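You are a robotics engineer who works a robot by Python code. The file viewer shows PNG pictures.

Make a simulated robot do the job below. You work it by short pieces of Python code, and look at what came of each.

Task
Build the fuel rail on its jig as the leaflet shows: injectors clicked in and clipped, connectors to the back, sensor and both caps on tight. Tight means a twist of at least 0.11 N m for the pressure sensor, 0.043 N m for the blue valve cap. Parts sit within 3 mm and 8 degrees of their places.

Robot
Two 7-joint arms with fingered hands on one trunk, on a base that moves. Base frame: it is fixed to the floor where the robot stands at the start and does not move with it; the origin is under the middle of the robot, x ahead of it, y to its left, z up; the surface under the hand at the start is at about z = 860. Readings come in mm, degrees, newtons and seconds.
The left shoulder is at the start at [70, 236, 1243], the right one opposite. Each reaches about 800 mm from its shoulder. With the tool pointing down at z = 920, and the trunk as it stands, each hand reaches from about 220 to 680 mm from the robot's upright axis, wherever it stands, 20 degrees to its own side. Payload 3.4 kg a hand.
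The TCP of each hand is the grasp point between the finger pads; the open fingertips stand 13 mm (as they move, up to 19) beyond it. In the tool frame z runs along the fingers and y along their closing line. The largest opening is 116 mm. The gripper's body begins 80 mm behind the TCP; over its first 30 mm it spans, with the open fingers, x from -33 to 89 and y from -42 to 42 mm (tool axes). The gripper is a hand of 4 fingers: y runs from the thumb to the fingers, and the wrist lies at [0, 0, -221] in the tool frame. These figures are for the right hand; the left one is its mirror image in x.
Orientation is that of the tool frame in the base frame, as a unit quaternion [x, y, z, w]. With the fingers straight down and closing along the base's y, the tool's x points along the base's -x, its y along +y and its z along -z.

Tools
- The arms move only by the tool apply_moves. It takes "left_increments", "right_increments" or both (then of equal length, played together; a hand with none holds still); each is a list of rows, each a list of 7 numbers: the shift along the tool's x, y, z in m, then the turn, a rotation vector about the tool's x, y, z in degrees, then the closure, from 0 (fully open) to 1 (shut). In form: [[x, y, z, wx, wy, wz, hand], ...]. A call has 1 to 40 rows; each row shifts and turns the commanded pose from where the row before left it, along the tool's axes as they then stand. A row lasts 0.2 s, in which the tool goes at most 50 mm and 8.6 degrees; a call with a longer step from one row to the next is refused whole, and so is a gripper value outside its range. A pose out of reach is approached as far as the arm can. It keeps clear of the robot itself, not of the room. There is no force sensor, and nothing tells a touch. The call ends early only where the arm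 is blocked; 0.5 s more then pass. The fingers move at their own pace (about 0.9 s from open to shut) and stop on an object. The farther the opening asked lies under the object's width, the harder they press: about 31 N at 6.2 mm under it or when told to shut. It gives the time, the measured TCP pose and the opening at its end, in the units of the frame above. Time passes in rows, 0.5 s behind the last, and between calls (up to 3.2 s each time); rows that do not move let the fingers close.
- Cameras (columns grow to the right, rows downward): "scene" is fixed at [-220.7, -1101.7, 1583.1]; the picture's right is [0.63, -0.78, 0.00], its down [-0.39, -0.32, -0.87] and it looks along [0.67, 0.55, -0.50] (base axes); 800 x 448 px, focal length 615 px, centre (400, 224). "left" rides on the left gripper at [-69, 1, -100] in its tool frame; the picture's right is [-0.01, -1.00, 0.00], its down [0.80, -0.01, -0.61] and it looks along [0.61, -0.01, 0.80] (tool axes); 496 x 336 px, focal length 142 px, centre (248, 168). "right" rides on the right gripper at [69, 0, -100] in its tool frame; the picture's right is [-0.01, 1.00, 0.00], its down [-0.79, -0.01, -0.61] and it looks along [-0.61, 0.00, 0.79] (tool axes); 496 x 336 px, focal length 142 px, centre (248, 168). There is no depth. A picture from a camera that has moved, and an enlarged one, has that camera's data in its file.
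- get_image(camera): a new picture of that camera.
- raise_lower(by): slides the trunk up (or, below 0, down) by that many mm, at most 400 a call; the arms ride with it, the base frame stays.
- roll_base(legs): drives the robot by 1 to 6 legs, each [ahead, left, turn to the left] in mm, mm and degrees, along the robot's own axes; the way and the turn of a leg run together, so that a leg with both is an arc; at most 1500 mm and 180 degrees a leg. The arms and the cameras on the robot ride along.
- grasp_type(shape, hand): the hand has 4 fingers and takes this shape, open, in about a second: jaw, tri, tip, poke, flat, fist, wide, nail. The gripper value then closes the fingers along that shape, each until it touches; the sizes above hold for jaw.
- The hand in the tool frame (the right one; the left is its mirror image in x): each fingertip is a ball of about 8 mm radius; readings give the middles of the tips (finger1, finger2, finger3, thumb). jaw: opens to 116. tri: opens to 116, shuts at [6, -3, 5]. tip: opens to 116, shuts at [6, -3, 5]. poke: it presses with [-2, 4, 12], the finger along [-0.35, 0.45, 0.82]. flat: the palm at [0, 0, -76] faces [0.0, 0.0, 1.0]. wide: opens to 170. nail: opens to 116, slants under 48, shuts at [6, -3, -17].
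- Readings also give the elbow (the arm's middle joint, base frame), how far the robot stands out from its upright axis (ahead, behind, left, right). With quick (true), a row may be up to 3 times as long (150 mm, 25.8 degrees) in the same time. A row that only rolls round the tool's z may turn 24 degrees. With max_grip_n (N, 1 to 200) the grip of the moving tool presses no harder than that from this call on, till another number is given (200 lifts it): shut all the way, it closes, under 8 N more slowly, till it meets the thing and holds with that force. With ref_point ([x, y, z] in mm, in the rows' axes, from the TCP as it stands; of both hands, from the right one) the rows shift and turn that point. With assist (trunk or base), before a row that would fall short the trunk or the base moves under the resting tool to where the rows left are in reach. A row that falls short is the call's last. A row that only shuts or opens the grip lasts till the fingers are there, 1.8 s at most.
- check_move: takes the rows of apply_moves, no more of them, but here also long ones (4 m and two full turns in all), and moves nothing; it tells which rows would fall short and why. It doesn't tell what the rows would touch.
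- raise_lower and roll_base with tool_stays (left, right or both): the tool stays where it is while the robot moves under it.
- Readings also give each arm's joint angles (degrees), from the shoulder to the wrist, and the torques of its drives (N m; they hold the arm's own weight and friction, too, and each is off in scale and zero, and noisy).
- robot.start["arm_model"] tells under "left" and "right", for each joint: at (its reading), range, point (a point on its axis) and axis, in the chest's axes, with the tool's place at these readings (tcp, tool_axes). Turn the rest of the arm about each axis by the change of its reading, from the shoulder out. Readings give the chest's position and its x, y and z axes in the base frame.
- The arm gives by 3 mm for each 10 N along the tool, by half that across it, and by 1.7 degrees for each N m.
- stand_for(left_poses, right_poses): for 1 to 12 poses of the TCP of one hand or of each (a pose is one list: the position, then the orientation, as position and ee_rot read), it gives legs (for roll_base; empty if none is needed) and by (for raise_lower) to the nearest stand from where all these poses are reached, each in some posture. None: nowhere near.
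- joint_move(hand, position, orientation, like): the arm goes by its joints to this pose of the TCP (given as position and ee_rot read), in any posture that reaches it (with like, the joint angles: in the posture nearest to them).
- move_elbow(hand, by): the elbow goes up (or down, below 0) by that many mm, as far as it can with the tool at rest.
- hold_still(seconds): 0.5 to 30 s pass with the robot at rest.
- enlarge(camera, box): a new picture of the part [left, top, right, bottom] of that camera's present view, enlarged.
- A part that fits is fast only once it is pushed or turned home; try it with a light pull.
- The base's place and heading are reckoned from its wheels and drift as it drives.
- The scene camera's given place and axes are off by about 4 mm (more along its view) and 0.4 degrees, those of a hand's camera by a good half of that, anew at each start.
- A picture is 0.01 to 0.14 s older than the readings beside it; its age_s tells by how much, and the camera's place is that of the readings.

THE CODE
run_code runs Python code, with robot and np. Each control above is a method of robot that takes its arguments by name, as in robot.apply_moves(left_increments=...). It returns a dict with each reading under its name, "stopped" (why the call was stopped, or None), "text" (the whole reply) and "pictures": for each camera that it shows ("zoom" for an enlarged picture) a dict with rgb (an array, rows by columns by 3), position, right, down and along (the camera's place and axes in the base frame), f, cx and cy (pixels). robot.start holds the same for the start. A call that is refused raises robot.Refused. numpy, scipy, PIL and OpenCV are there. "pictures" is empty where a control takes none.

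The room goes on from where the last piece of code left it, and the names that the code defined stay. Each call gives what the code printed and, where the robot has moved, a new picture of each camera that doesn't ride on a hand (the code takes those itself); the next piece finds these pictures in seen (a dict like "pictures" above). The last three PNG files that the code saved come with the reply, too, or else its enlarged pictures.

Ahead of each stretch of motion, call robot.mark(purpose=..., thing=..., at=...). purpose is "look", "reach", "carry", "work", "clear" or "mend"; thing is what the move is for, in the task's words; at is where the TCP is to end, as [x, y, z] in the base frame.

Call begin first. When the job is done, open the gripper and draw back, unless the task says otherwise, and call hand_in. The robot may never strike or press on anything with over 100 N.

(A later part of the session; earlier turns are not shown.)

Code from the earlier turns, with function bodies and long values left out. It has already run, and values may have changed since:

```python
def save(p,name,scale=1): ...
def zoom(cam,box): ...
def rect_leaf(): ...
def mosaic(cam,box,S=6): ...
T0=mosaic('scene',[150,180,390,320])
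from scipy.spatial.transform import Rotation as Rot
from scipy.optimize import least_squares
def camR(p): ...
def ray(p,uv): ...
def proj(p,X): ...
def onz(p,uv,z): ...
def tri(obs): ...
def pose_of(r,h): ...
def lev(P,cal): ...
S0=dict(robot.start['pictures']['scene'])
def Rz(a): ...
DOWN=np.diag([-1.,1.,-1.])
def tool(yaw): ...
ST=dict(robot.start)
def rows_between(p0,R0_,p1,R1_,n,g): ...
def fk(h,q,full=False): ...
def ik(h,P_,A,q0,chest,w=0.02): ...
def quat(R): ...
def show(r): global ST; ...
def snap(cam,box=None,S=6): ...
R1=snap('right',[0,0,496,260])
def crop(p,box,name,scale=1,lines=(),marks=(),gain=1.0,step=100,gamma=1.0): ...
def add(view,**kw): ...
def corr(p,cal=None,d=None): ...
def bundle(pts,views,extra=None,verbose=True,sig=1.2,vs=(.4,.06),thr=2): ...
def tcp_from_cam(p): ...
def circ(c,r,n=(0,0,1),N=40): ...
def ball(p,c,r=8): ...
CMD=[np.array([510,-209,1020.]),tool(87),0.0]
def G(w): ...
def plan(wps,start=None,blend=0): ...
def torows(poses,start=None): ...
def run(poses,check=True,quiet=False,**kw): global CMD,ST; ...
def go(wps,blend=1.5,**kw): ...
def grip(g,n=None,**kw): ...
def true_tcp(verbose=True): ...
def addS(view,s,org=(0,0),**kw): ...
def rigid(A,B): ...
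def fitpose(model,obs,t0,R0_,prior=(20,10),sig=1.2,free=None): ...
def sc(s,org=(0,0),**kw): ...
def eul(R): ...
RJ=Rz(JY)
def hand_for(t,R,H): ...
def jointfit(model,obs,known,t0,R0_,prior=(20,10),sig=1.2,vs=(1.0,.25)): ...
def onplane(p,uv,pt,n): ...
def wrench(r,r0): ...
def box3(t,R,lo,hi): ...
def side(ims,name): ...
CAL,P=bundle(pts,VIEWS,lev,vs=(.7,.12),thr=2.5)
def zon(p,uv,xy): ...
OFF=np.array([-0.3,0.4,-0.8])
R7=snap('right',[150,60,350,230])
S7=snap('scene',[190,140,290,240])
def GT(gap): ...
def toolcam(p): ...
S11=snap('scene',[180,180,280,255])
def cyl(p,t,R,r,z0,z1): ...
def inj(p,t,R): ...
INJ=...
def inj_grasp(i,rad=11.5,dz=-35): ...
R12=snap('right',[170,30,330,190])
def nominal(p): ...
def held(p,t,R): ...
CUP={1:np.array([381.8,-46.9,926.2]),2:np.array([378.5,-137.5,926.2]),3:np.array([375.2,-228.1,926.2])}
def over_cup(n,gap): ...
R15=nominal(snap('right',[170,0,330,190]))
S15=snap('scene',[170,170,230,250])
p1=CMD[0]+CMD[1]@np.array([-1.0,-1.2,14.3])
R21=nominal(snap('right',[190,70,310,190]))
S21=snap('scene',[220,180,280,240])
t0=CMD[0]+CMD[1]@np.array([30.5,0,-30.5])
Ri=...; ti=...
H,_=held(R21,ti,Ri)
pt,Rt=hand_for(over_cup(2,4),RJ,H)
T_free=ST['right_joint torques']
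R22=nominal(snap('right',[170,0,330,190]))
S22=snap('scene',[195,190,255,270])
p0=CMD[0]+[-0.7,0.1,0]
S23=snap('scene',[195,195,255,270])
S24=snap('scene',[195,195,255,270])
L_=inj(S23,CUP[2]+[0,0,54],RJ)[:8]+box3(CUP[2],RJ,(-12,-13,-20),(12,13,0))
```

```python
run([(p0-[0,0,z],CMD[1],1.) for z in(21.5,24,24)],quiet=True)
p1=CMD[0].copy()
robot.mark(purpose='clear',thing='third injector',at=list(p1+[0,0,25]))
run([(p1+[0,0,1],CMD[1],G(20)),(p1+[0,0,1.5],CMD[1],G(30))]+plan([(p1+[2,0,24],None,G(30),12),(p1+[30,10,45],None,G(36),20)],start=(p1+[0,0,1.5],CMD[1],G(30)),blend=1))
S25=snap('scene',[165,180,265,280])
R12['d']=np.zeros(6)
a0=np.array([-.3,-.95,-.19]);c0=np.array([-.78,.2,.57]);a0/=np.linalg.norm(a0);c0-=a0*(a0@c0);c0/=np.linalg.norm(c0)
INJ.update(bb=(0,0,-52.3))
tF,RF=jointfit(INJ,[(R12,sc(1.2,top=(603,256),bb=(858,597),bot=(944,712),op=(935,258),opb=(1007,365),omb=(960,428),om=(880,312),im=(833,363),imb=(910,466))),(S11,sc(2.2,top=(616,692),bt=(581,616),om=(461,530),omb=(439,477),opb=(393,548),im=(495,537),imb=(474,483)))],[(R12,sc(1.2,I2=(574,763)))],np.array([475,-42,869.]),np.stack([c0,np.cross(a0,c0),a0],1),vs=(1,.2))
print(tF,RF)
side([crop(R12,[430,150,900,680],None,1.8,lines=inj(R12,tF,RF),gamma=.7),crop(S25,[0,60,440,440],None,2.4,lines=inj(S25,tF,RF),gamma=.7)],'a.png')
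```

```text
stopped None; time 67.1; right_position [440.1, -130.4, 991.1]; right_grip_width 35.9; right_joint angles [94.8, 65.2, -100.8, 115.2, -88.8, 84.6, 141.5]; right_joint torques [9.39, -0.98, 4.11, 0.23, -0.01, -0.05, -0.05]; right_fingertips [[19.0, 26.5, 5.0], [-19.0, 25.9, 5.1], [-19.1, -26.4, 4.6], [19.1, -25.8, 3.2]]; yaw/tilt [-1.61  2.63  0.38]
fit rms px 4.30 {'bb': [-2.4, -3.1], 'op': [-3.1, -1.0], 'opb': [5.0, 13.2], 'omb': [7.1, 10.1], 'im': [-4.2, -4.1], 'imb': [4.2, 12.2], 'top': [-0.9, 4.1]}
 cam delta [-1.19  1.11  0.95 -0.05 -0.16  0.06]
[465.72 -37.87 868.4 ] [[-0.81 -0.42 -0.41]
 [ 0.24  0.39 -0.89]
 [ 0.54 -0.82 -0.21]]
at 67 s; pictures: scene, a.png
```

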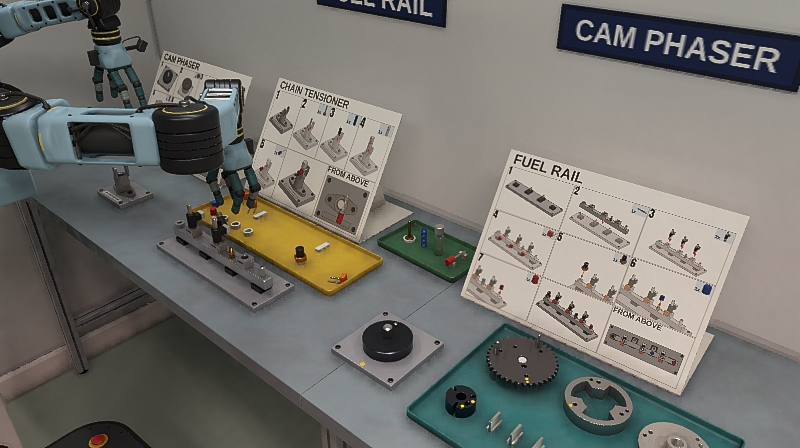

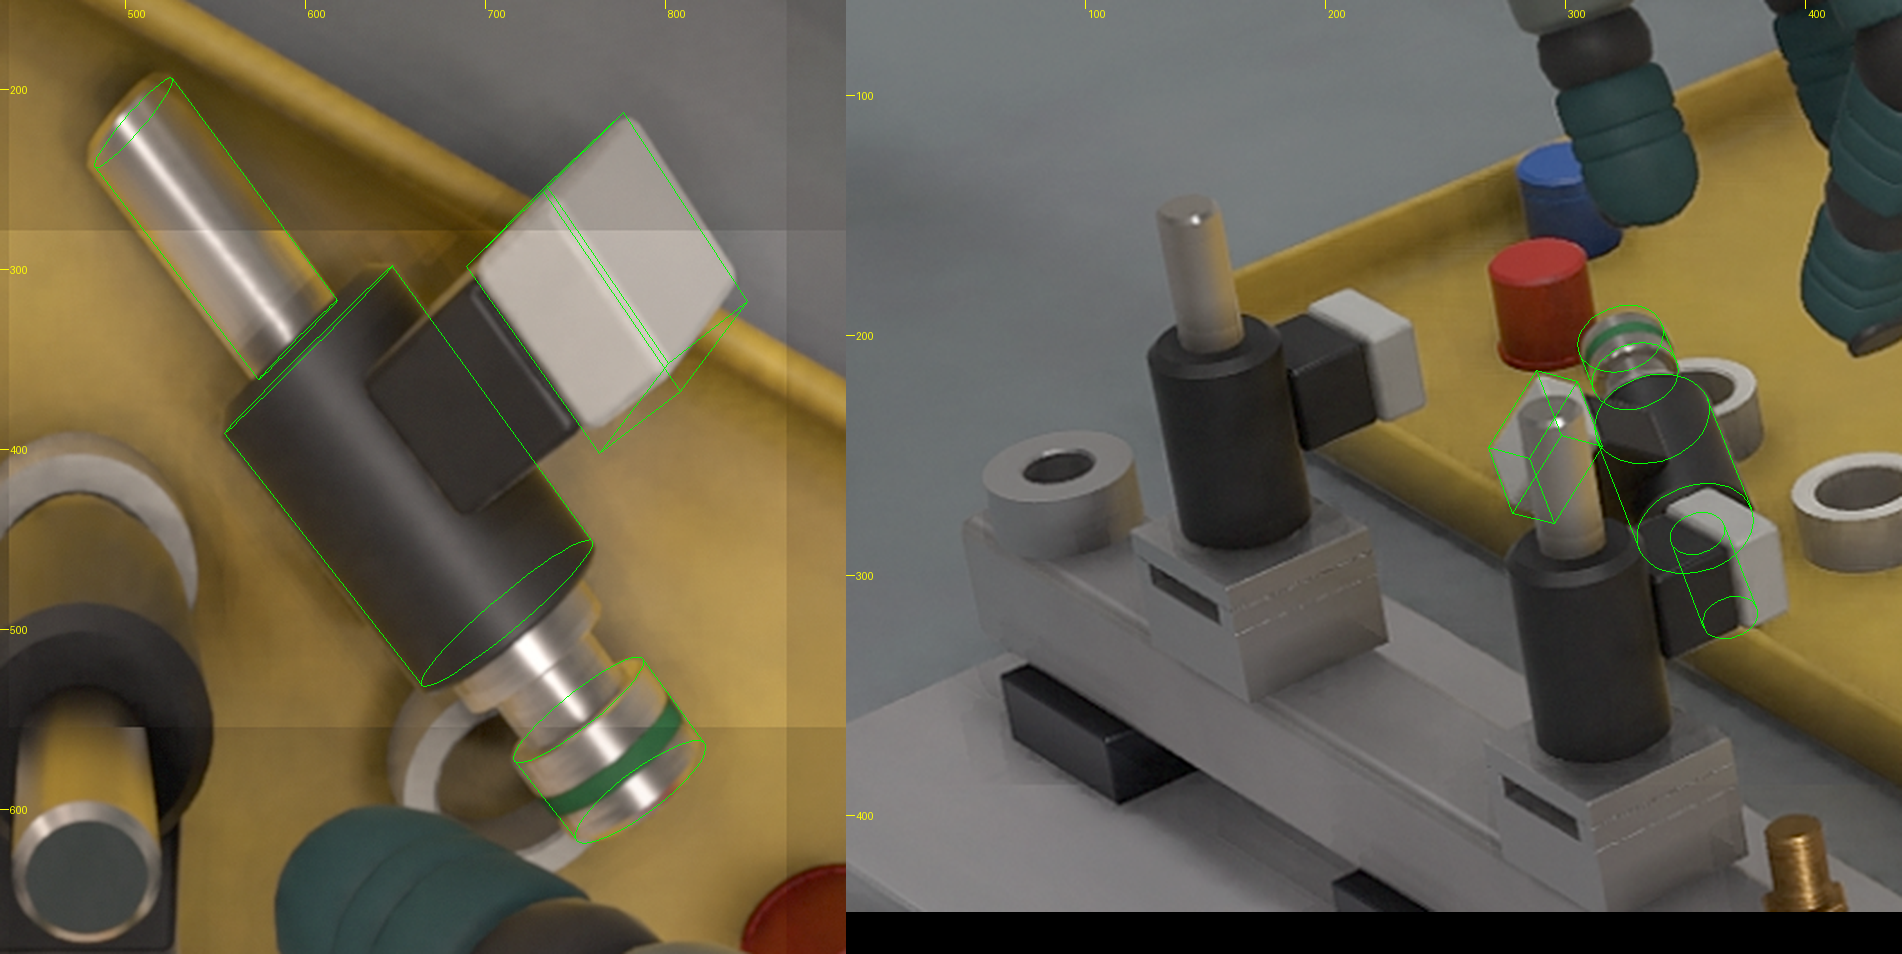

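```python
def grasp2(phi,rad=20.5):
    """tool pose in the injector's frame: pinch along the axis on the connector, wrist toward azimuth phi"""
    h=np.array([np.cos(np.radians(phi)),np.sin(np.radians(phi)),0]); z=-h; y=np.array([0,0,1.]); R=np.stack([np.cross(y,z),y,z],1)
    return np.array([rad,0,-34.8])-R@np.array([19,0,4.5]),R
chest=np.array(ST['chest position']); print(chest)
def iks(t,R,dz=0,seeds=None,dxy=(0,0)):
    out=[]
    rng=np.random.default_rng(0)
    for j3 in(-140,-100,-60):
      for j5 in(-140,-60,30):
        for j7 in(-100,0,100):
            q,e=ik('right',t,R,np.array([85,60,j3,70,j5,80,j7],float),chest+[dxy[0],dxy[1],dz],w=.003)
            out.append((round(e,1),np.round(q)))
    out.sort(key=lambda a:a[0]); return out
for phi in(-60,-75):
    g_t,g_R=grasp2(phi)
    tp_,Rp_=tF+RF@g_t,RF@g_R; print('pick',phi,tp_,Rp_.T.tolist() and np.round(Rp_,2).tolist(),iks(tp_,Rp_)[:2])
    tq,Rq=CUP[3]+[0,0,54]+RJ@g_t,RJ@g_R
    for dz in(0,-100,-200):
        print(' place',dz,tq,iks(tq,Rq,dz)[:2])
```

```text
[  23.2  128.6 1243.6]
pick -60 [445.88   4.74 892.28] [[0.91, -0.41, 0.04], [-0.41, -0.89, 0.22], [-0.06, -0.21, -0.98]] [(np.float64(0.0), array([  81.,   48., -105.,  110.,  -99.,   60.,   -2.])), (np.float64(0.0), array([  85.,   47., -109.,  110.,  -98.,   58.,   -2.]))]
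 place 0 [ 414.58 -223.94  945.4 ] [(np.float64(40.7), array([  73.,   53., -128.,   43.,   -0.,  112.,   38.])), (np.float64(40.7), array([  73.,   53., -128.,   43.,   -0.,  112.,   38.]))]
 place -100 [ 414.58 -223.94  945.4 ] [(np.float64(32.8), array([  91.,   63., -132.,   60.,   -0.,  112.,   49.])), (np.float64(32.8), array([  91.,   63., -132.,   60.,   -0.,  112.,   49.]))]
 place -200 [ 414.58 -223.94  945.4 ] [(np.float64(32.9), array([ 105.,   72., -127.,   70.,   -0.,  112.,   67.])), (np.float64(32.9), array([ 105.,   72., -127.,   70.,   -0.,  112.,   67.]))]
pick -75 [447.36   2.96 896.82] [[0.89, -0.41, -0.2], [-0.34, -0.89, 0.32], [-0.31, -0.21, -0.93]] [(np.float64(0.0), array([  82.,   45., -105.,   96.,  -75.,   64.,  -22.])), (np.float64(0.0), array([  78.,   45., -100.,   96.,  -78.,   66.,  -22.]))]
 place 0 [ 415.21 -229.    945.4 ] [(np.float64(17.8), array([  59.,   57., -107.,   40.,    0.,  112.,   44.])), (np.float64(17.8), array([  59.,   57., -107.,   40.,   -0.,  112.,   44.]))]
 place -100 [ 415.21 -229.    945.4 ] [(np.float64(4.6), array([  74.,   68., -109.,   56.,    0.,  112.,   56.])), (np.float64(4.6), array([  74.,   68., -109.,   56.,    0.,  112.,   56.]))]
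 place -200 [ 415.21 -229.    945.4 ] [(np.float64(0.0), array([ 101.,   74., -124.,   67.,    4.,  112.,   68.])), (np.float64(0.0), array([  94.,   75., -116.,   67.,    2.,  112.,   70.]))]
at 67 s; pictures: none, as the robot has not moved
```

```python
tc=toolcam(R7)
for n,uv,x in[('dip1',(797,540),19.5),('pip1',(1085,593),30),('dipT',(388,538),19.5),('pipT',(140,680),19.5),('dip2',(772,757),-19),('dip3',(425,760),-19)]:
    print(n,onplane(tc,uv,np.array([x,0,0.]),np.array([1,0,0.])))
t7,R7_=tcp_from_cam(R7); cs=corr(S7)
for n,uv,x in[('pip1',(398,622),30),('dip1',(508,702),19.5),('base1',(441,378),19.5),('pipT',(855,497),19.5),('dipT',(779,642),19.5),('baseT',(755,322),19.5)]:
    print(n,R7_.T@(onplane(cs,np.array(uv)/2,t7+R7_[:,0]*x,R7_[:,0])-t7))
tc=toolcam(R1)
for n,uv,x in[('dip1',(2020,885),19),('pip1',(2145,985),30),('dipT',(985,900),19)]:
    print(n,onplane(tc,uv,np.array([x,0,0.]),np.array([1,0,0.])))
for phi in(-80,-85):
    g_t,g_R=grasp2(phi,22)
    tq,Rq=CUP[3]+[0,0,54]+Rz(-4)@g_t,Rz(-4)@g_R
    for dz in(-60,-100,-150):
        print(' place',phi,dz,tq,iks(tq,Rq,dz)[:1],iks(tq+[0,0,30],Rq,dz)[:1])
```

```text
dip1 [ 19.5   22.49 -16.11]
pip1 [ 30.    39.34 -42.85]
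dipT [ 19.5  -24.53 -15.  ]
pipT [ 19.5  -42.63 -40.51]
dip2 [-19.    25.05 -12.31]
dip3 [-19.   -25.41 -12.49]
pip1 [ 30.    42.83 -39.73]
dip1 [ 19.5   23.77 -14.41]
base1 [ 19.5   27.03 -79.14]
pipT [ 19.5  -43.31 -39.9 ]
dipT [ 19.5  -26.19 -14.47]
baseT [ 19.5  -29.15 -77.79]
dip1 [ 19.    61.4  -12.32]
pip1 [ 30.    49.6  -47.43]
dipT [ 19.   -60.24 -14.1 ]
 place -80 -60 [ 416.51 -232.12  945.4 ] [(np.float64(0.0), array([  71.,   64., -118.,   51.,    8.,  110.,   48.]))] [(np.float64(0.0), array([  81.,   68., -124.,   58.,    8.,  108.,   51.]))]
 place -80 -100 [ 416.51 -232.12  945.4 ] [(np.float64(0.0), array([  83.,   70., -125.,   60.,    8.,  108.,   52.]))] [(np.float64(0.0), array([  91.,   73., -127.,   64.,    7.,  107.,   56.]))]
 place -80 -150 [ 416.51 -232.12  945.4 ] [(np.float64(0.0), array([  96.,   75., -128.,   67.,    6.,  106.,   60.]))] [(np.float64(0.0), array([ 101.,   78., -128.,   70.,    5.,  106.,   65.]))]
 place -85 -60 [ 416.22 -233.8   945.4 ] [(np.float64(0.0), array([  84.,   65., -140.,   57., -161., -106., -138.]))] [(np.float64(0.0), array([  75.,   74., -115.,   63.,    6.,  103.,   53.]))]
 place -85 -100 [ 416.22 -233.8   945.4 ] [(np.float64(0.0), array([  78.,   75., -116.,   65.,    6.,  103.,   54.]))] [(np.float64(0.0), array([ -63.,  122.,   -1.,   69., -147., -109., -142.]))]
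 place -85 -150 [ 416.22 -233.8   945.4 ] [(np.float64(0.0), array([  91.,   81., -120.,   72.,    4.,  101.,   62.]))] [(np.float64(0.0), array([ -46.,  116.,   -2.,   75., -154., -105., -132.]))]
at 67 s; pictures: none, as the robot has not moved
```

```python
def pc_box(t,R,lo,hi,s=1.5):
    g=[np.linspace(a,b,max(2,int((b-a)/s)+1)) for a,b in zip(lo,hi)]; out=[]
    for i in range(3):
        for v_ in(lo[i],hi[i]):
            gg=list(g); gg[i]=[v_]; out.append(np.stack(np.meshgrid(*gg),-1).reshape(-1,3))
    return np.vstack(out)@R.T+t
def pc_cyl(t,R,r,z0,z1,s=1.2):
    th=np.linspace(0,2*np.pi,int(2*np.pi*r/s)+6); out=[np.c_[r*np.cos(th),r*np.sin(th),0*th+z] for z in np.linspace(z0,z1,int((z1-z0)/s)+2)]
    out+=[np.c_[a*np.cos(th),a*np.sin(th),0*th+z] for z in(z0,z1) for a in np.arange(0,r,s)]
    return np.vstack(out)@R.T+t
def pc_inj(t,R): return np.vstack([pc_cyl(t,R,4.5,-22,0),pc_cyl(t,R,9.3,-52.5,-22),pc_cyl(t,R,6.9,-73.5,-52),pc_box(t,R,(8,-8.2,-42.5),(27,8.2,-27.3))])
I3_=np.eye(3); c2=CUP[2]
W={'rail':pc_box(c2,RJ,(-10,-161,-42),(10,161,-20)),'jig':pc_box(c2,RJ,(-49,-173,-63),(49,173,-52.5),3),
 'boss':pc_cyl(c2+RJ@[0,145.5,0],I3_,11,-20,-10),'valve':np.vstack([pc_cyl(c2+RJ@[0,-45.3,0],I3_,4.3,-8,4),pc_cyl(c2+RJ@[0,-45.3,0],I3_,6.5,-20,-7)]),'pipe':pc_cyl(c2+RJ@[0,-145.3,0],I3_,5,-20,3),
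 'pins':np.vstack([pc_cyl(P[k],I3_,4,-18,0) for k in('pinA','pinB')]),'tabs':np.vstack([pc_box(c2,RJ,(10,s_*45.3-10,-42),(35,s_*45.3+10,-31.5)) for s_ in(1,-1)]),
 'rings':np.vstack([pc_cyl(np.r_[P['I'+i][:2],0],I3_,11,864,874.5) for i in'123']),
 'sensor':np.vstack([pc_cyl(P['sens'],I3_,8.5,-18,0),pc_cyl(P['sens'],I3_,14,-30,-17)]),'red':pc_cyl(P['red'],I3_,8,-16,0),'blue':pc_cyl(P['blue'],I3_,8,-15,0)}
for i in(1,2,3): W[f'cup{i}']=pc_box(CUP[i],RJ,(-12,-13,-20),(12,13,0))
for i in(1,2): W[f'inj{i}']=pc_inj(CUP[i]+[0,0,54],RJ)
cs=corr(T0); TC=[onz(cs,uv,874.2) for uv in[(1073,665),(1393,468),(545,58),(231,187)]]; print(TC)
rim=[]
for i in range(4):
    a,b=TC[i],TC[(i+1)%4]
    for z in(0,-3,-6,-9): rim.append(np.linspace(a,b,400)+[0,0,z])
W['rim']=np.vstack(rim)
def capsules(gap,gap2=None):
    out=[]
    for nm,x,s_,g in(('f1',19,1,gap),('th',19,-1,gap),('f2',-19,1,gap if gap2 is None else gap2),('f3',-19,-1,gap if gap2 is None else gap2)):
        y=g/2+8; d=y-15.7
        tip=np.array([x,s_*y,4.5]);dip=np.array([x,s_*(24.5+.73*d),-14.3]);pip=np.array([x,s_*(42.5+.2*d),-40-.12*d]);b=np.array([x,s_*28,-78])
        out+=[(nm+'tip',tip,dip,8.3),(nm+'mid',dip,pip,9.8),(nm+'knuckle',pip,pip+[0,0,.1],13),(nm+'prox',pip,b,11.5)]
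    out+=[('palm',np.array([x,-25,-97.]),np.array([x,25,-97.]),19) for x in(-15,0,15)]+[('wrist',np.array([0,0,-150.]),np.array([0,0,-221.]),48),('cam',np.array([40,0,-108.]),np.array([74,0,-106.]),18)]
    return out
def clear(t,R,gap,gap2=None,Wd=None,n=5,floor=864.4,ret=False):
    res=[]
    for nm,a,b,r_ in capsules(gap,gap2):
        a=t+R@a;b=t+R@b;ab=b-a
        res.append((round(min(a[2],b[2])-r_-floor,1),nm,'floor'))
        for k,X in (Wd or W).items():
            s_=np.clip((X-a)@ab/(ab@ab),0,1); res.append((round(float(np.sqrt(((X-a-s_[:,None]*ab)**2).sum(1).min())-r_),1),nm,k))
    res.sort(); return [(float(a),b,c) for a,b,c in res[:n]]
for phi,rad in((-85,21),(-90,22)):
    g_t,g_R=grasp2(phi,rad)
    tp_,Rp_=tF+RF@g_t,RF@g_R; print('pick',tp_,clear(tp_,Rp_,25),clear(tp_,Rp_,12,-6,n=2),clear(tp_-40*Rp_[:,2],Rp_,25,n=2))
    print(' self',clear(tp_,Rp_,25,Wd={'me':pc_inj(tF,RF)},n=3))
    tq,Rq=CUP[3]+[0,0,54]+RJ@g_t,RJ@g_R; print(' place',clear(tq,Rq,12,-6),clear(tq,Rq,24))
    for dz in(0,-50): print(dz,iks(tq,Rq,dz)[:2])
```

```text
[array([ 448.11, -382.13,  874.2 ]), array([ 602.62, -386.65,  874.2 ]), array([619.43, 104.12, 874.2 ]), array([467.09, 109.24, 874.2 ])]
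pick [448.56   1.71 899.76] [(3.0, 'f1tip', 'rim'), (7.5, 'f2knuckle', 'inj1'), (9.1, 'f2prox', 'inj1'), (10.0, 'f1tip', 'floor'), (10.7, 'thtip', 'rim')] [(2.8, 'f1tip', 'rim'), (8.2, 'f2knuckle', 'inj1')] [(21.4, 'f2mid', 'inj1'), (22.3, 'f2tip', 'inj1')]
 self [(3.7, 'thtip', 'me'), (4.7, 'f1tip', 'me'), (10.0, 'f1tip', 'floor')]
 place [(1.5, 'thtip', 'cup3'), (1.9, 'thknuckle', 'rail'), (2.3, 'thmid', 'cup3'), (3.4, 'thprox', 'rail'), (4.6, 'thmid', 'rail')] [(0.8, 'thtip', 'cup3'), (1.9, 'thknuckle', 'rail'), (2.3, 'thmid', 'cup3'), (3.5, 'thprox', 'rail'), (4.4, 'thmid', 'rail')]
0 [(np.float64(1.3), array([ 50.,  57., -94.,  37.,  -0., 112.,  47.])), (np.float64(1.3), array([ 50.,  57., -94.,  37.,  -0., 112.,  47.]))]
-50 [(np.float64(0.0), array([  80.,   62., -138.,   53., -161., -109., -139.])), (np.float64(0.0), array([  63.,   67., -106.,   53.,    4.,  107.,   49.]))]
pick [448.72   1.22 901.49] [(4.0, 'f1tip', 'rim'), (10.5, 'f1tip', 'floor'), (10.8, 'thtip', 'rim'), (11.1, 'f2knuckle', 'inj1'), (12.6, 'f2prox', 'inj1')] [(3.7, 'f1tip', 'rim'), (8.7, 'thtip', 'rim')] [(25.4, 'f2tip', 'inj1'), (26.1, 'f2mid', 'inj1')]
 self [(4.5, 'thtip', 'me'), (4.7, 'f1tip', 'me'), (10.5, 'f1tip', 'floor')]
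 place [(-1.0, 'thknuckle', 'rail'), (0.5, 'thprox', 'rail'), (1.7, 'thtip', 'cup3'), (1.8, 'thmid', 'cup3'), (2.2, 'thmid', 'rail')] [(-1.0, 'thknuckle', 'rail'), (0.5, 'thprox', 'rail'), (1.7, 'thtip', 'cup3'), (1.8, 'thmid', 'cup3'), (2.2, 'thmid', 'rail')]
0 [(np.float64(0.0), array([  65.,   58., -130.,   43., -157., -108., -142.])), (np.float64(0.0), array([ 49.,  61., -94.,  43.,   4., 107.,  46.]))]
-50 [(np.float64(0.0), array([  81.,   67., -137.,   58., -161., -104., -138.])), (np.float64(0.0), array([  65.,   71., -110.,   58.,    8.,  102.,   48.]))]
at 67 s; pictures: none, as the robot has not moved
```

```python
g_t,g_R=grasp2(-85,21.5); tp_,Rp_=tF+RF@g_t,RF@g_R
hov=tp_-30*Rp_[:,2]
ps=plan([(hov+[0,0,70]-OFF,Rp_,G(27),25,8.3)],blend=1.5)
print(len(ps),[clear(a,b,30,n=1) for a,b,c in ps[::4]],[clear(hov+[0,0,z],Rp_,27,n=1) for z in(50,30,15,0)])
robot.mark(purpose='mend',thing='fallen injector',at=list(tp_))
run(ps)
z0=ST['chest position'][2]
r=robot.raise_lower(by=-70); show(r); print(z0,r['chest position'],r['left_position'])
print(robot.check_move(right_increments=[[0,0,0,0,0,0,CMD[2]]])['text'])
CMD[0]=CMD[0]+[0,0,-70]
print([np.round(CMD[0]+CMD[1]@np.array(t),1) for t in r['right_fingertips']]); true_tcp()
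R26=nominal(snap('right',[150,40,350,220])); 
crop(R26,[0,0,1200,1080],'a.png',1,lines=inj(R26,tF,RF),gamma=.7)
```

```text
21 [[(30.0, 'thtip', 'inj2')], [(37.9, 'thtip', 'inj2')], [(37.6, 'f1tip', 'inj1')], [(33.8, 'f1tip', 'inj1')], [(38.3, 'f2tip', 'inj1')], [(43.8, 'f2tip', 'inj1')]] [[(29.4, 'f2tip', 'inj1')], [(21.0, 'f2tip', 'inj1')], [(17.7, 'f2mid', 'inj1')], [(17.6, 'f2mid', 'inj1')]]
stopped None; time 71.9; right_position [459.9, -9.1, 996.0]; right_grip_width 28.2; right_joint angles [82.4, 46.2, -89.0, 90.8, -64.9, 85.5, -26.1]; right_joint torques [11.85, 0.03, 4.29, 0.57, 0.33, 0.01, -0.13]; right_fingertips [[20.0, 20.7, 5.1], [-19.1, 22.5, 5.3], [-19.0, -22.3, 4.2], [19.0, -20.5, 4.5]]; yaw/tilt [154.29  20.41  23.04]
stopped None; time 73.3; right_position [459.2, -8.2, 927.5]; right_grip_width 28.2; right_joint angles [82.7, 46.1, -89.6, 90.6, -64.7, 85.2, -26.2]; right_joint torques [11.38, 0.42, 4.63, 0.69, 0.32, -0.1, -0.11]; right_fingertips [[20.0, 20.7, 5.1], [-18.8, 21.7, 5.2], [-19.0, -22.3, 4.2], [19.0, -20.5, 4.5]]; yaw/tilt [154.15  20.49  23.09]
1243.1 [24.0, 129.2, 1174.8] [453.3, 286.9, 1046.6]
every row is in reach
right fingertips at the last pose, as now bent (base frame): [[465.0, -31.0, 909.0], [433.0, -21.0, 927.0], [451.0, 17.0, 937.0], [482.0, 6.0, 919.0]]
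[array([465.6, -31.7, 908.6]), array([432.5, -21.8, 926.2]), array([450.7,  17. , 936.6]), array([481.8,   5. , 918.3])]
tcp [458.51  -8.93 926.77] minus cmd [-0.51  0.7   0.14] rot err [-0.27  0.05  0.02]
at 73 s; pictures: scene, a.png
```

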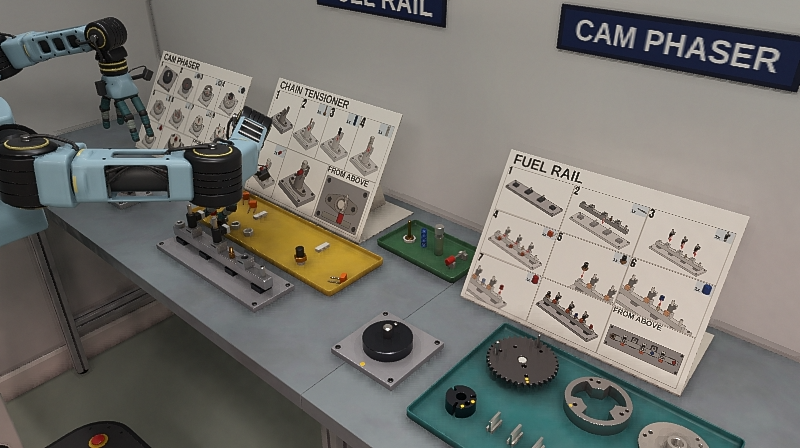

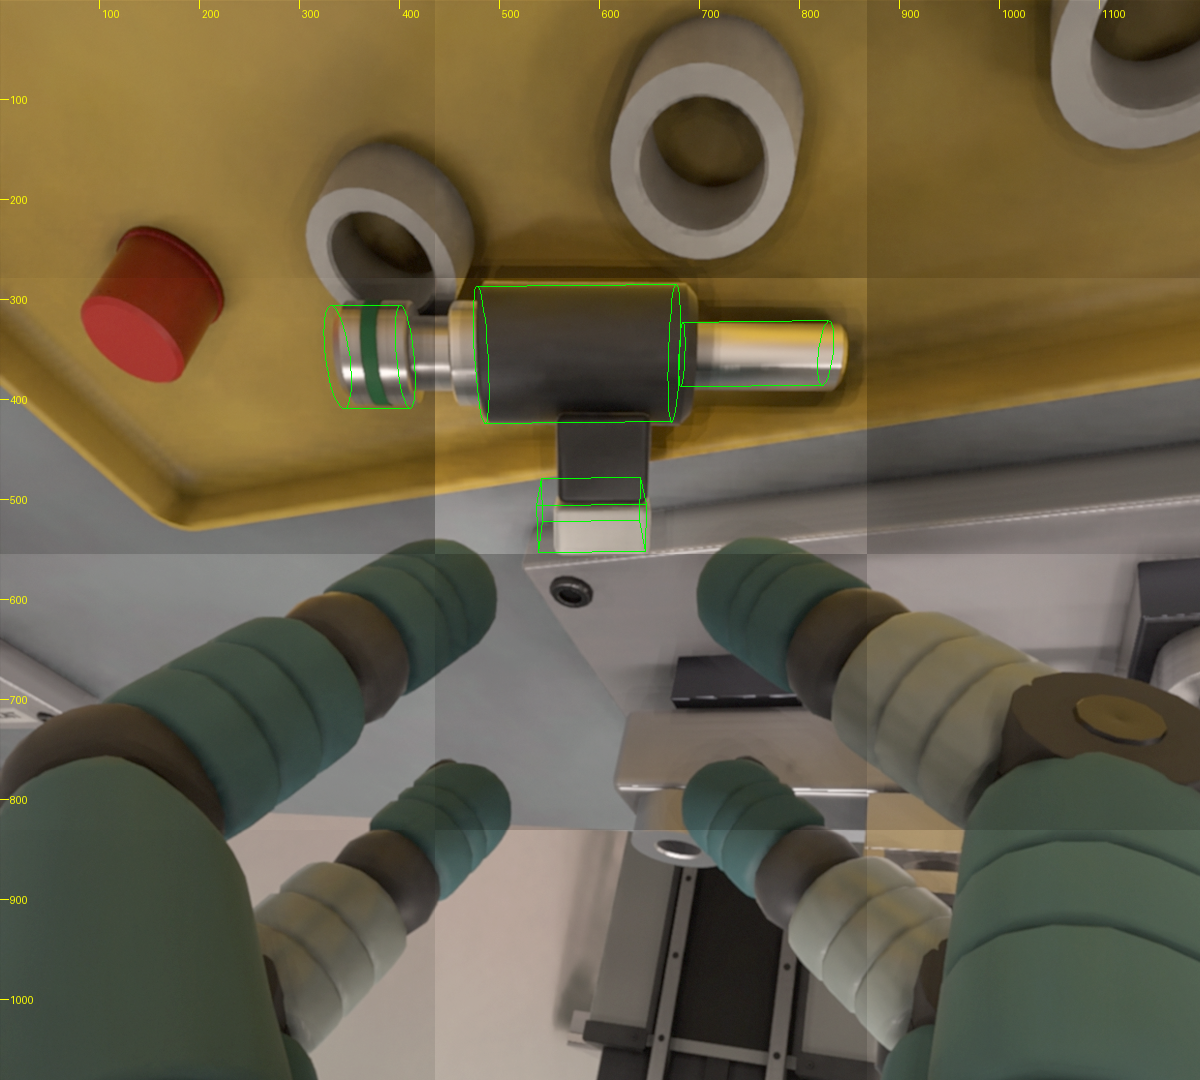

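```python
p1=CMD[0]+CMD[1]@np.array([0,0.3,30])
go([(p1-8*CMD[1][:,2],None,G(26),11),(p1,None,G(24),5)],blend=1,quiet=True)
r=grip(1.0,n=14,quiet=True); run([tuple(CMD)]*2,check=False)
R27=nominal(snap('right',[180,50,320,190]))
go([(p1+[1,0,8],None,None,4),(p1+[8,0,25],None,None,9)],blend=1)
R28=nominal(snap('right',[180,50,320,190]))
side([crop(R27,[0,0,840,840],None,1,gamma=.7),crop(R28,[0,0,840,840],None,1,gamma=.7)],'a.png')
```

```text
stopped None; time 76.7; right_position [448.7, 2.0, 901.0]; right_grip_width 7.5; right_joint angles [79.9, 45.6, -90.8, 92.3, -66.7, 81.5, -25.5]; right_joint torques [11.64, 0.37, 4.36, 1.05, 0.43, -0.1, -0.09]; right_fingertips [[19.0, 13.0, 4.0], [-19.1, 6.3, 4.5], [-19.1, -5.6, 4.2], [18.3, -12.8, 3.6]]; yaw/tilt [154.15  20.49  23.09]
stopped None; time 78.4; right_position [456.3, 3.0, 926.7]; right_grip_width 7.5; right_joint angles [82.1, 45.0, -89.2, 91.2, -65.2, 84.4, -24.7]; right_joint torques [12.42, -0.17, 4.59, 1.08, 0.51, -0.02, -0.04]; right_fingertips [[19.0, 13.0, 4.0], [-19.1, 6.3, 4.5], [-19.1, -5.6, 4.2], [18.3, -12.8, 3.6]]; yaw/tilt [154.15  20.49  23.09]
at 78 s; pictures: scene, a.png
```

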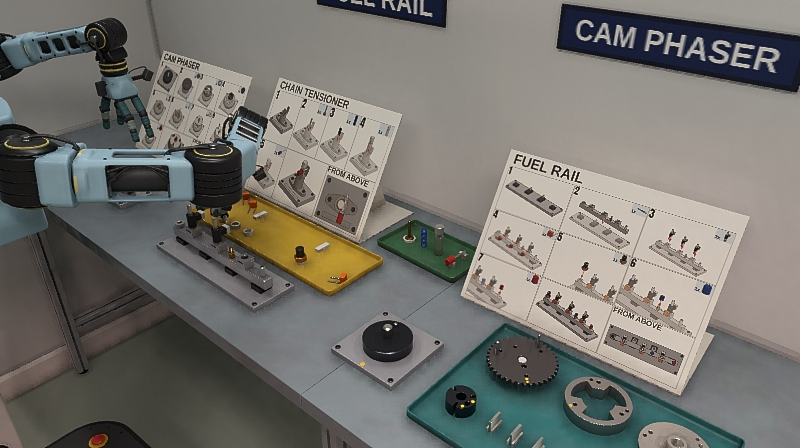

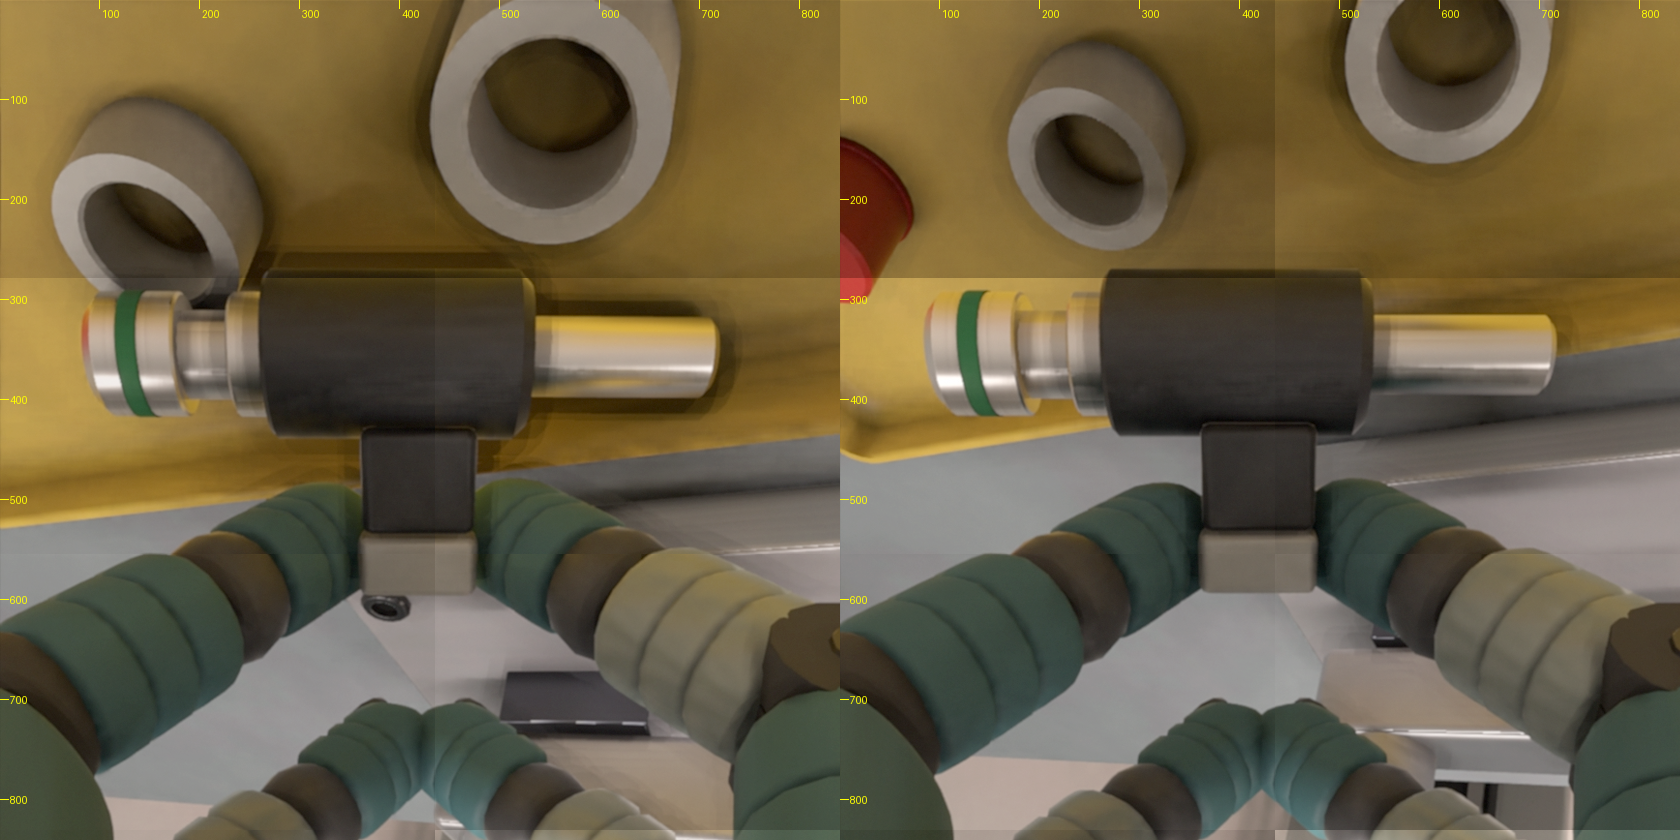

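```python
H=(g_R.T@(-g_t)+np.array([0,.2,0]),g_R.T)
pt,Rt=hand_for(over_cup(3,5),Rz(-3),H); print(pt,np.degrees(Rot.from_matrix(CMD[1].T@Rt).magnitude()))
def mid(Ra,Rb,f): return Ra@Rot.from_rotvec(f*Rot.from_matrix(Ra.T@Rb).as_rotvec()).as_matrix()
R0c=CMD[1]
ps=plan([((478,-15,965),mid(R0c,Rt,.1),None,15,7),((470,-130,1000),mid(R0c,Rt,.62),None,25,7.5),(pt+[8,5,25]-OFF,Rt,None,25,7.5),(pt-OFF,Rt,None,8)],blend=2)
from scipy.spatial import cKDTree
def partclear(X,skip=()):
    return min((round(float(cKDTree(V).query(X[::5])[0].min()),1),k) for k,V in W.items() if k not in skip)
print(len(ps))
for a,b,c in ps[::2]: print(np.round(a),clear(a,b,12,-4,n=1),partclear(pc_inj(a+b@H[0],b@H[1])))
print(robot.check_move(right_increments=torows(ps))['text'])
```

```text
[ 415.82 -233.06  969.7 ] 146.31136904236828
27
[458.  -0. 929.] [(18.9, 'f2knuckle', 'inj1')] (18.9, 'rings')
[469.  -8. 949.] [(38.5, 'f2mid', 'inj1')] (35.7, 'rings')
[477. -23. 967.] [(51.5, 'f2tip', 'inj1')] (51.2, 'rings')
[476. -44. 974.] [(53.8, 'f2tip', 'inj1')] (54.7, 'rings')
[474. -66. 981.] [(54.3, 'f1tip', 'inj1')] (49.4, 'inj2')
[473. -88. 987.] [(54.7, 'f1tip', 'inj2')] (32.3, 'inj2')
[ 471. -110.  994.] [(49.2, 'f1tip', 'inj2')] (31.9, 'inj2')
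[ 468. -133.  999.] [(48.7, 'cam', 'sensor')] (30.1, 'inj2')
[ 457. -158.  999.] [(42.3, 'thtip', 'inj2')] (25.5, 'inj2')
[ 445. -183.  998.] [(42.0, 'cam', 'pipe')] (35.2, 'inj2')
[ 433. -209.  996.] [(35.5, 'thknuckle', 'cup3')] (26.0, 'cup3')
[ 423. -228.  991.] [(23.8, 'thknuckle', 'pipe')] (26.2, 'cup3')
[ 418. -232.  978.] [(12.2, 'thknuckle', 'pipe')] (12.8, 'cup3')
[ 416. -233.  970.] [(8.8, 'thknuckle', 'pipe')] (5.8, 'cup3')
every row is in reach
right fingertips at the last pose, as now bent (base frame): [[398.0, -230.0, 984.0], [436.0, -228.0, 977.0], [436.0, -228.0, 966.0], [399.0, -230.0, 958.0]]
at 78 s; pictures: scene
```

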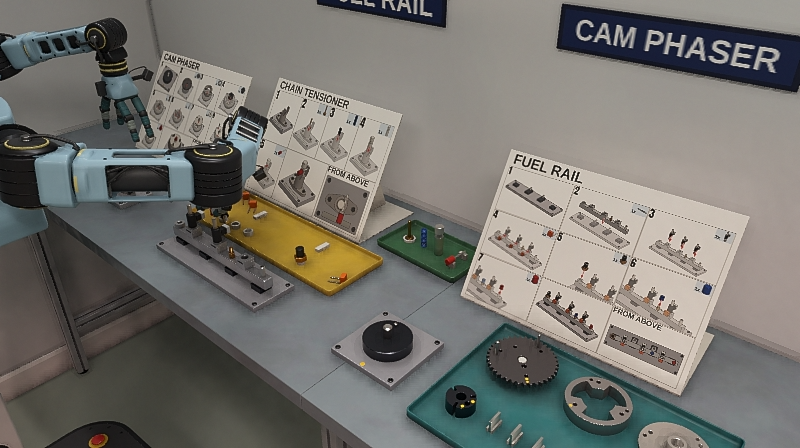

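```python
wr=np.array([a-221*b[:,2] for a,b,c in ps]); print(np.round(wr[::3]))
cs=corr(S0); print('phaser jig',[np.round(onz(cs,uv,874)) for uv in[(332,348),(388,308),(444,344),(392,386)]],'leaflet',np.round(onz(cs,(461,295),862)))
assert wr[:,0].max()<610
robot.mark(purpose='carry',thing='fallen injector',at=list(pt-[0,0,25]))
run(ps); T_free=ST['right_joint torques']; true_tcp()
R29=nominal(snap('right',[130,20,370,200])); save(R29,'a.png',1)
S29=snap('scene',[200,190,300,300]); save(S29,'b.png',1.8)
L29=snap('left',[400,20,496,170]); save(L29,'c.png',1.2)
```

```text
[[ 538.  -83. 1118.]
 [ 576. -107. 1133.]
 [ 602. -158. 1116.]
 [ 609. -218. 1087.]
 [ 598. -279. 1058.]
 [ 565. -339. 1031.]
 [ 508. -395. 1007.]
 [ 445. -441.  995.]
 [ 426. -453.  978.]]
phaser jig [array([ 334., -503.,  874.]), array([ 479., -506.,  874.]), array([ 463., -646.,  874.]), array([ 329., -641.,  874.])] leaflet [ 613. -581.  862.]
stopped None; time 84.9; right_position [417.1, -233.7, 970.0]; right_grip_width 7.7; right_joint angles [66.2, 74.9, -100.7, 63.1, 1.7, 103.7, 55.9]; right_joint torques [7.57, 4.73, 3.1, -0.21, 0.78, 0.42, -0.07]; right_fingertips [[19.0, 13.0, 4.0], [-19.1, 6.3, 4.5], [-19.1, -5.6, 4.2], [17.4, -11.7, 4.7]]; yaw/tilt [ 0.16  2.11 90.  ]
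tcp [ 416.24 -232.61  970.39] minus cmd [ 0.13  0.85 -0.11] rot err [-0.02 -0.01  0.13]
at 85 s; pictures: scene, a.png, b.png, c.png
```

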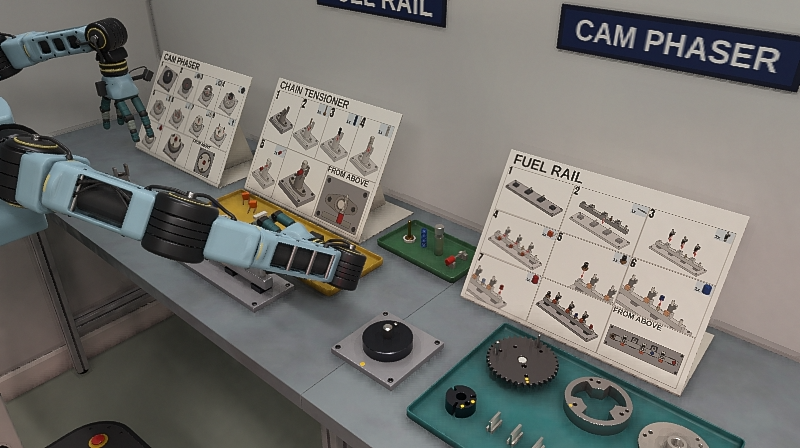

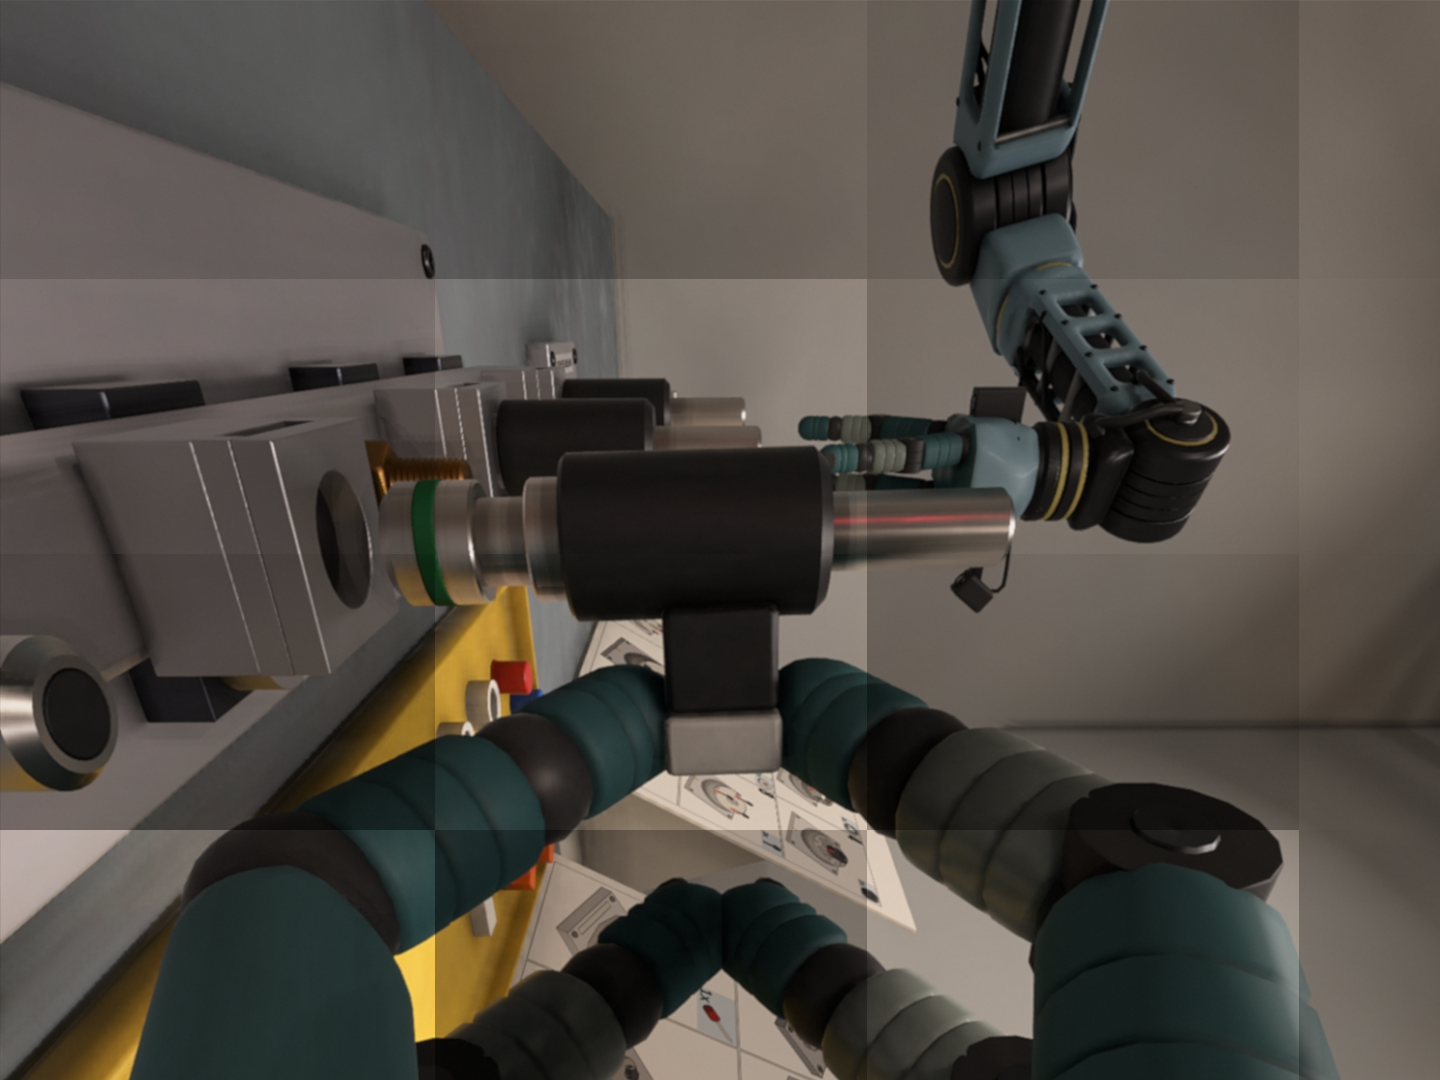

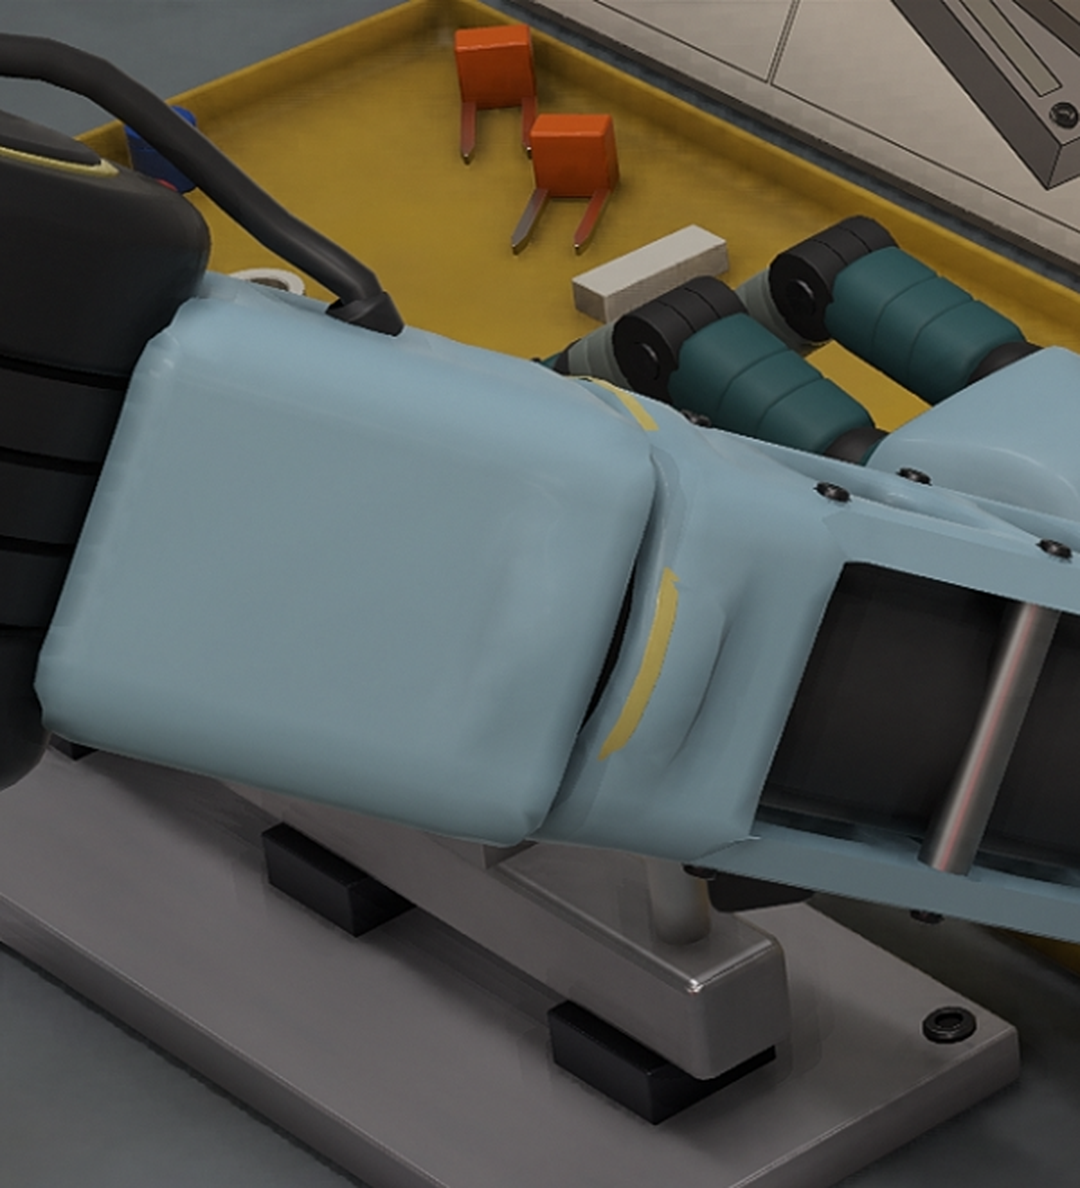

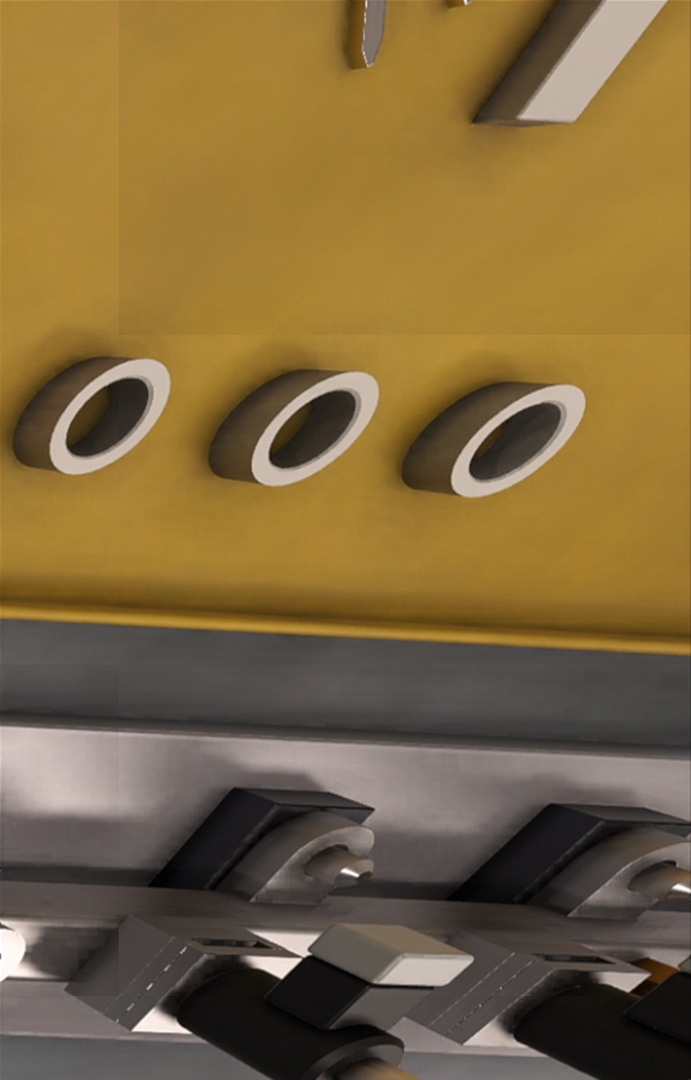

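```python
from scipy.ndimage import map_coordinates, gaussian_filter
def edgefit(items,t0,R0_,prior=(3,4),rng=(7,4,2.5),sig=.7,extra=None,verbose=True):
    """items: [(view, fn)], fn(cam,t,R)-> list of polylines (n,3) whose edges are searched in the picture"""
    t,R=t0.copy(),R0_.copy(); x=np.zeros(6); pr=np.array(prior,float); pr=np.repeat(pr,3) if len(pr)==2 else pr
    ims=[gaussian_filter(np.sqrt(v['rgb'].astype(float))*16,(.8,.8,0)) for v,_ in items]; cs=[corr(v) if 'name' in v else v for v,_ in items]
    pose=lambda x:(t0+x[:3],Rot.from_rotvec(np.radians(x[3:])).as_matrix()@R0_)
    for rg in rng:
        t,R=pose(x); tg=[]
        for im,c,(v,fn) in zip(ims,cs,items):
            cur=[]
            for L_ in fn(c,t,R):
                uv=proj(c,np.array(L_)); d=np.gradient(uv,axis=0); n=np.c_[-d[:,1],d[:,0]]; n/=np.linalg.norm(n,axis=1)[:,None]
                s=np.arange(-rg-1,rg+1.01,.25); Q=uv[:,None]+s[None,:,None]*n[:,None]-.5
                pf=np.stack([map_coordinates(im[...,k],[Q[...,1],Q[...,0]],order=1) for k in range(3)],-1)
                g=np.linalg.norm(pf[:,8:]-pf[:,:-8],axis=-1); ss=s[4:-4]; j=(g*np.exp(-.5*(ss/rg)**2)).argmax(1); gm=g[np.arange(len(j)),j]
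                cur.append((uv+ss[j][:,None]*n,n,np.clip(gm/12,0,1)*(np.abs(ss[j])<rg-.1)))
            tg.append(cur)
        def res(x):
            t,R=pose(x); out=[]
            for c,(v,fn),cur in zip(cs,items,tg):
                for L_,(q,n,w_) in zip(fn(c,t,R),cur): out.append(((proj(c,np.array(L_))-q)*n).sum(1)*w_/sig*np.sqrt(6/len(q)))
            return np.r_[np.concatenate(out),x/pr]
        s=least_squares(res,x,loss='soft_l1',f_scale=.6); x=s.x
    t,R=pose(x)
    if verbose:
        cov=np.linalg.inv(s.jac.T@s.jac); print('edge fit sd',np.sqrt(np.diag(cov)))
        for c,(v,fn),cur in zip(cs,items,tg): print('  resid',[round(float(np.median(((proj(c,np.array(L_))-q)*n).sum(1))),1) for L_,(q,n,w_) in zip(fn(c,t,R),cur)])
    return t,R
def seg(t,R,a,b,n=12): return np.linspace(a,b,n)@R.T+t
def sil(c,t,R,r,z0,z1,n=12,sides=(1,-1)):
    o=R.T@(c['position']-t); D=np.hypot(o[0],o[1]); a=np.arctan2(o[1],o[0]); b=np.arccos(r/D)
    return [seg(t,R,[r*np.cos(a+s_*b),r*np.sin(a+s_*b),z0],[r*np.cos(a+s_*b),r*np.sin(a+s_*b),z1],n) for s_ in sides]
def arc(c,t,R,r,z,a0=-60,a1=60,n=14):
    o=R.T@(c['position']-t); a=np.arctan2(o[1],o[0])+np.radians(np.linspace(a0,a1,n)); return np.c_[r*np.cos(a),r*np.sin(a),0*a+z]@R.T+t
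# radius of the body from the top views, where its depth is known
def inj_top(c,t,R,r=9.3): return [arc(c,t,R,r,-23.6,-100,100,30),arc(c,t,R,4.5,-.9,-180,170,30)]
for rb in (9.2,9.35,9.5):
    print(rb,edgefit([(R15,lambda c,t,R:inj_top(c,t,R,rb)),(S15,lambda c,t,R:sil(c,t,R,rb,-50,-26,sides=(-1,))+[arc(c,t,R,rb,-52.5)]+sil(c,t,R,4.5,-20,-2))],over_cup(1,4),RJ)[0]-over_cup(1,4))
```

```text
edge fit sd [0.07 0.05 0.12 0.18 0.17 4.  ]
  resid [-0.7, -0.3]
  resid [-0.2, -0.2, -0.2, 0.0]
9.2 [-0.18 -0.06  0.05]
edge fit sd [0.07 0.05 0.12 0.16 0.16 4.  ]
  resid [-0.3, -0.3]
  resid [-0.3, -0.2, -0.1, 0.2]
9.35 [-0.18 -0.06  0.04]
edge fit sd [0.07 0.05 0.13 0.17 0.16 4.  ]
  resid [0.0, -0.2]
  resid [-0.3, -0.1, -0.0, 0.5]
9.5 [-0.19 -0.06  0.06]
at 85 s; pictures: none, as the robot has not moved
```

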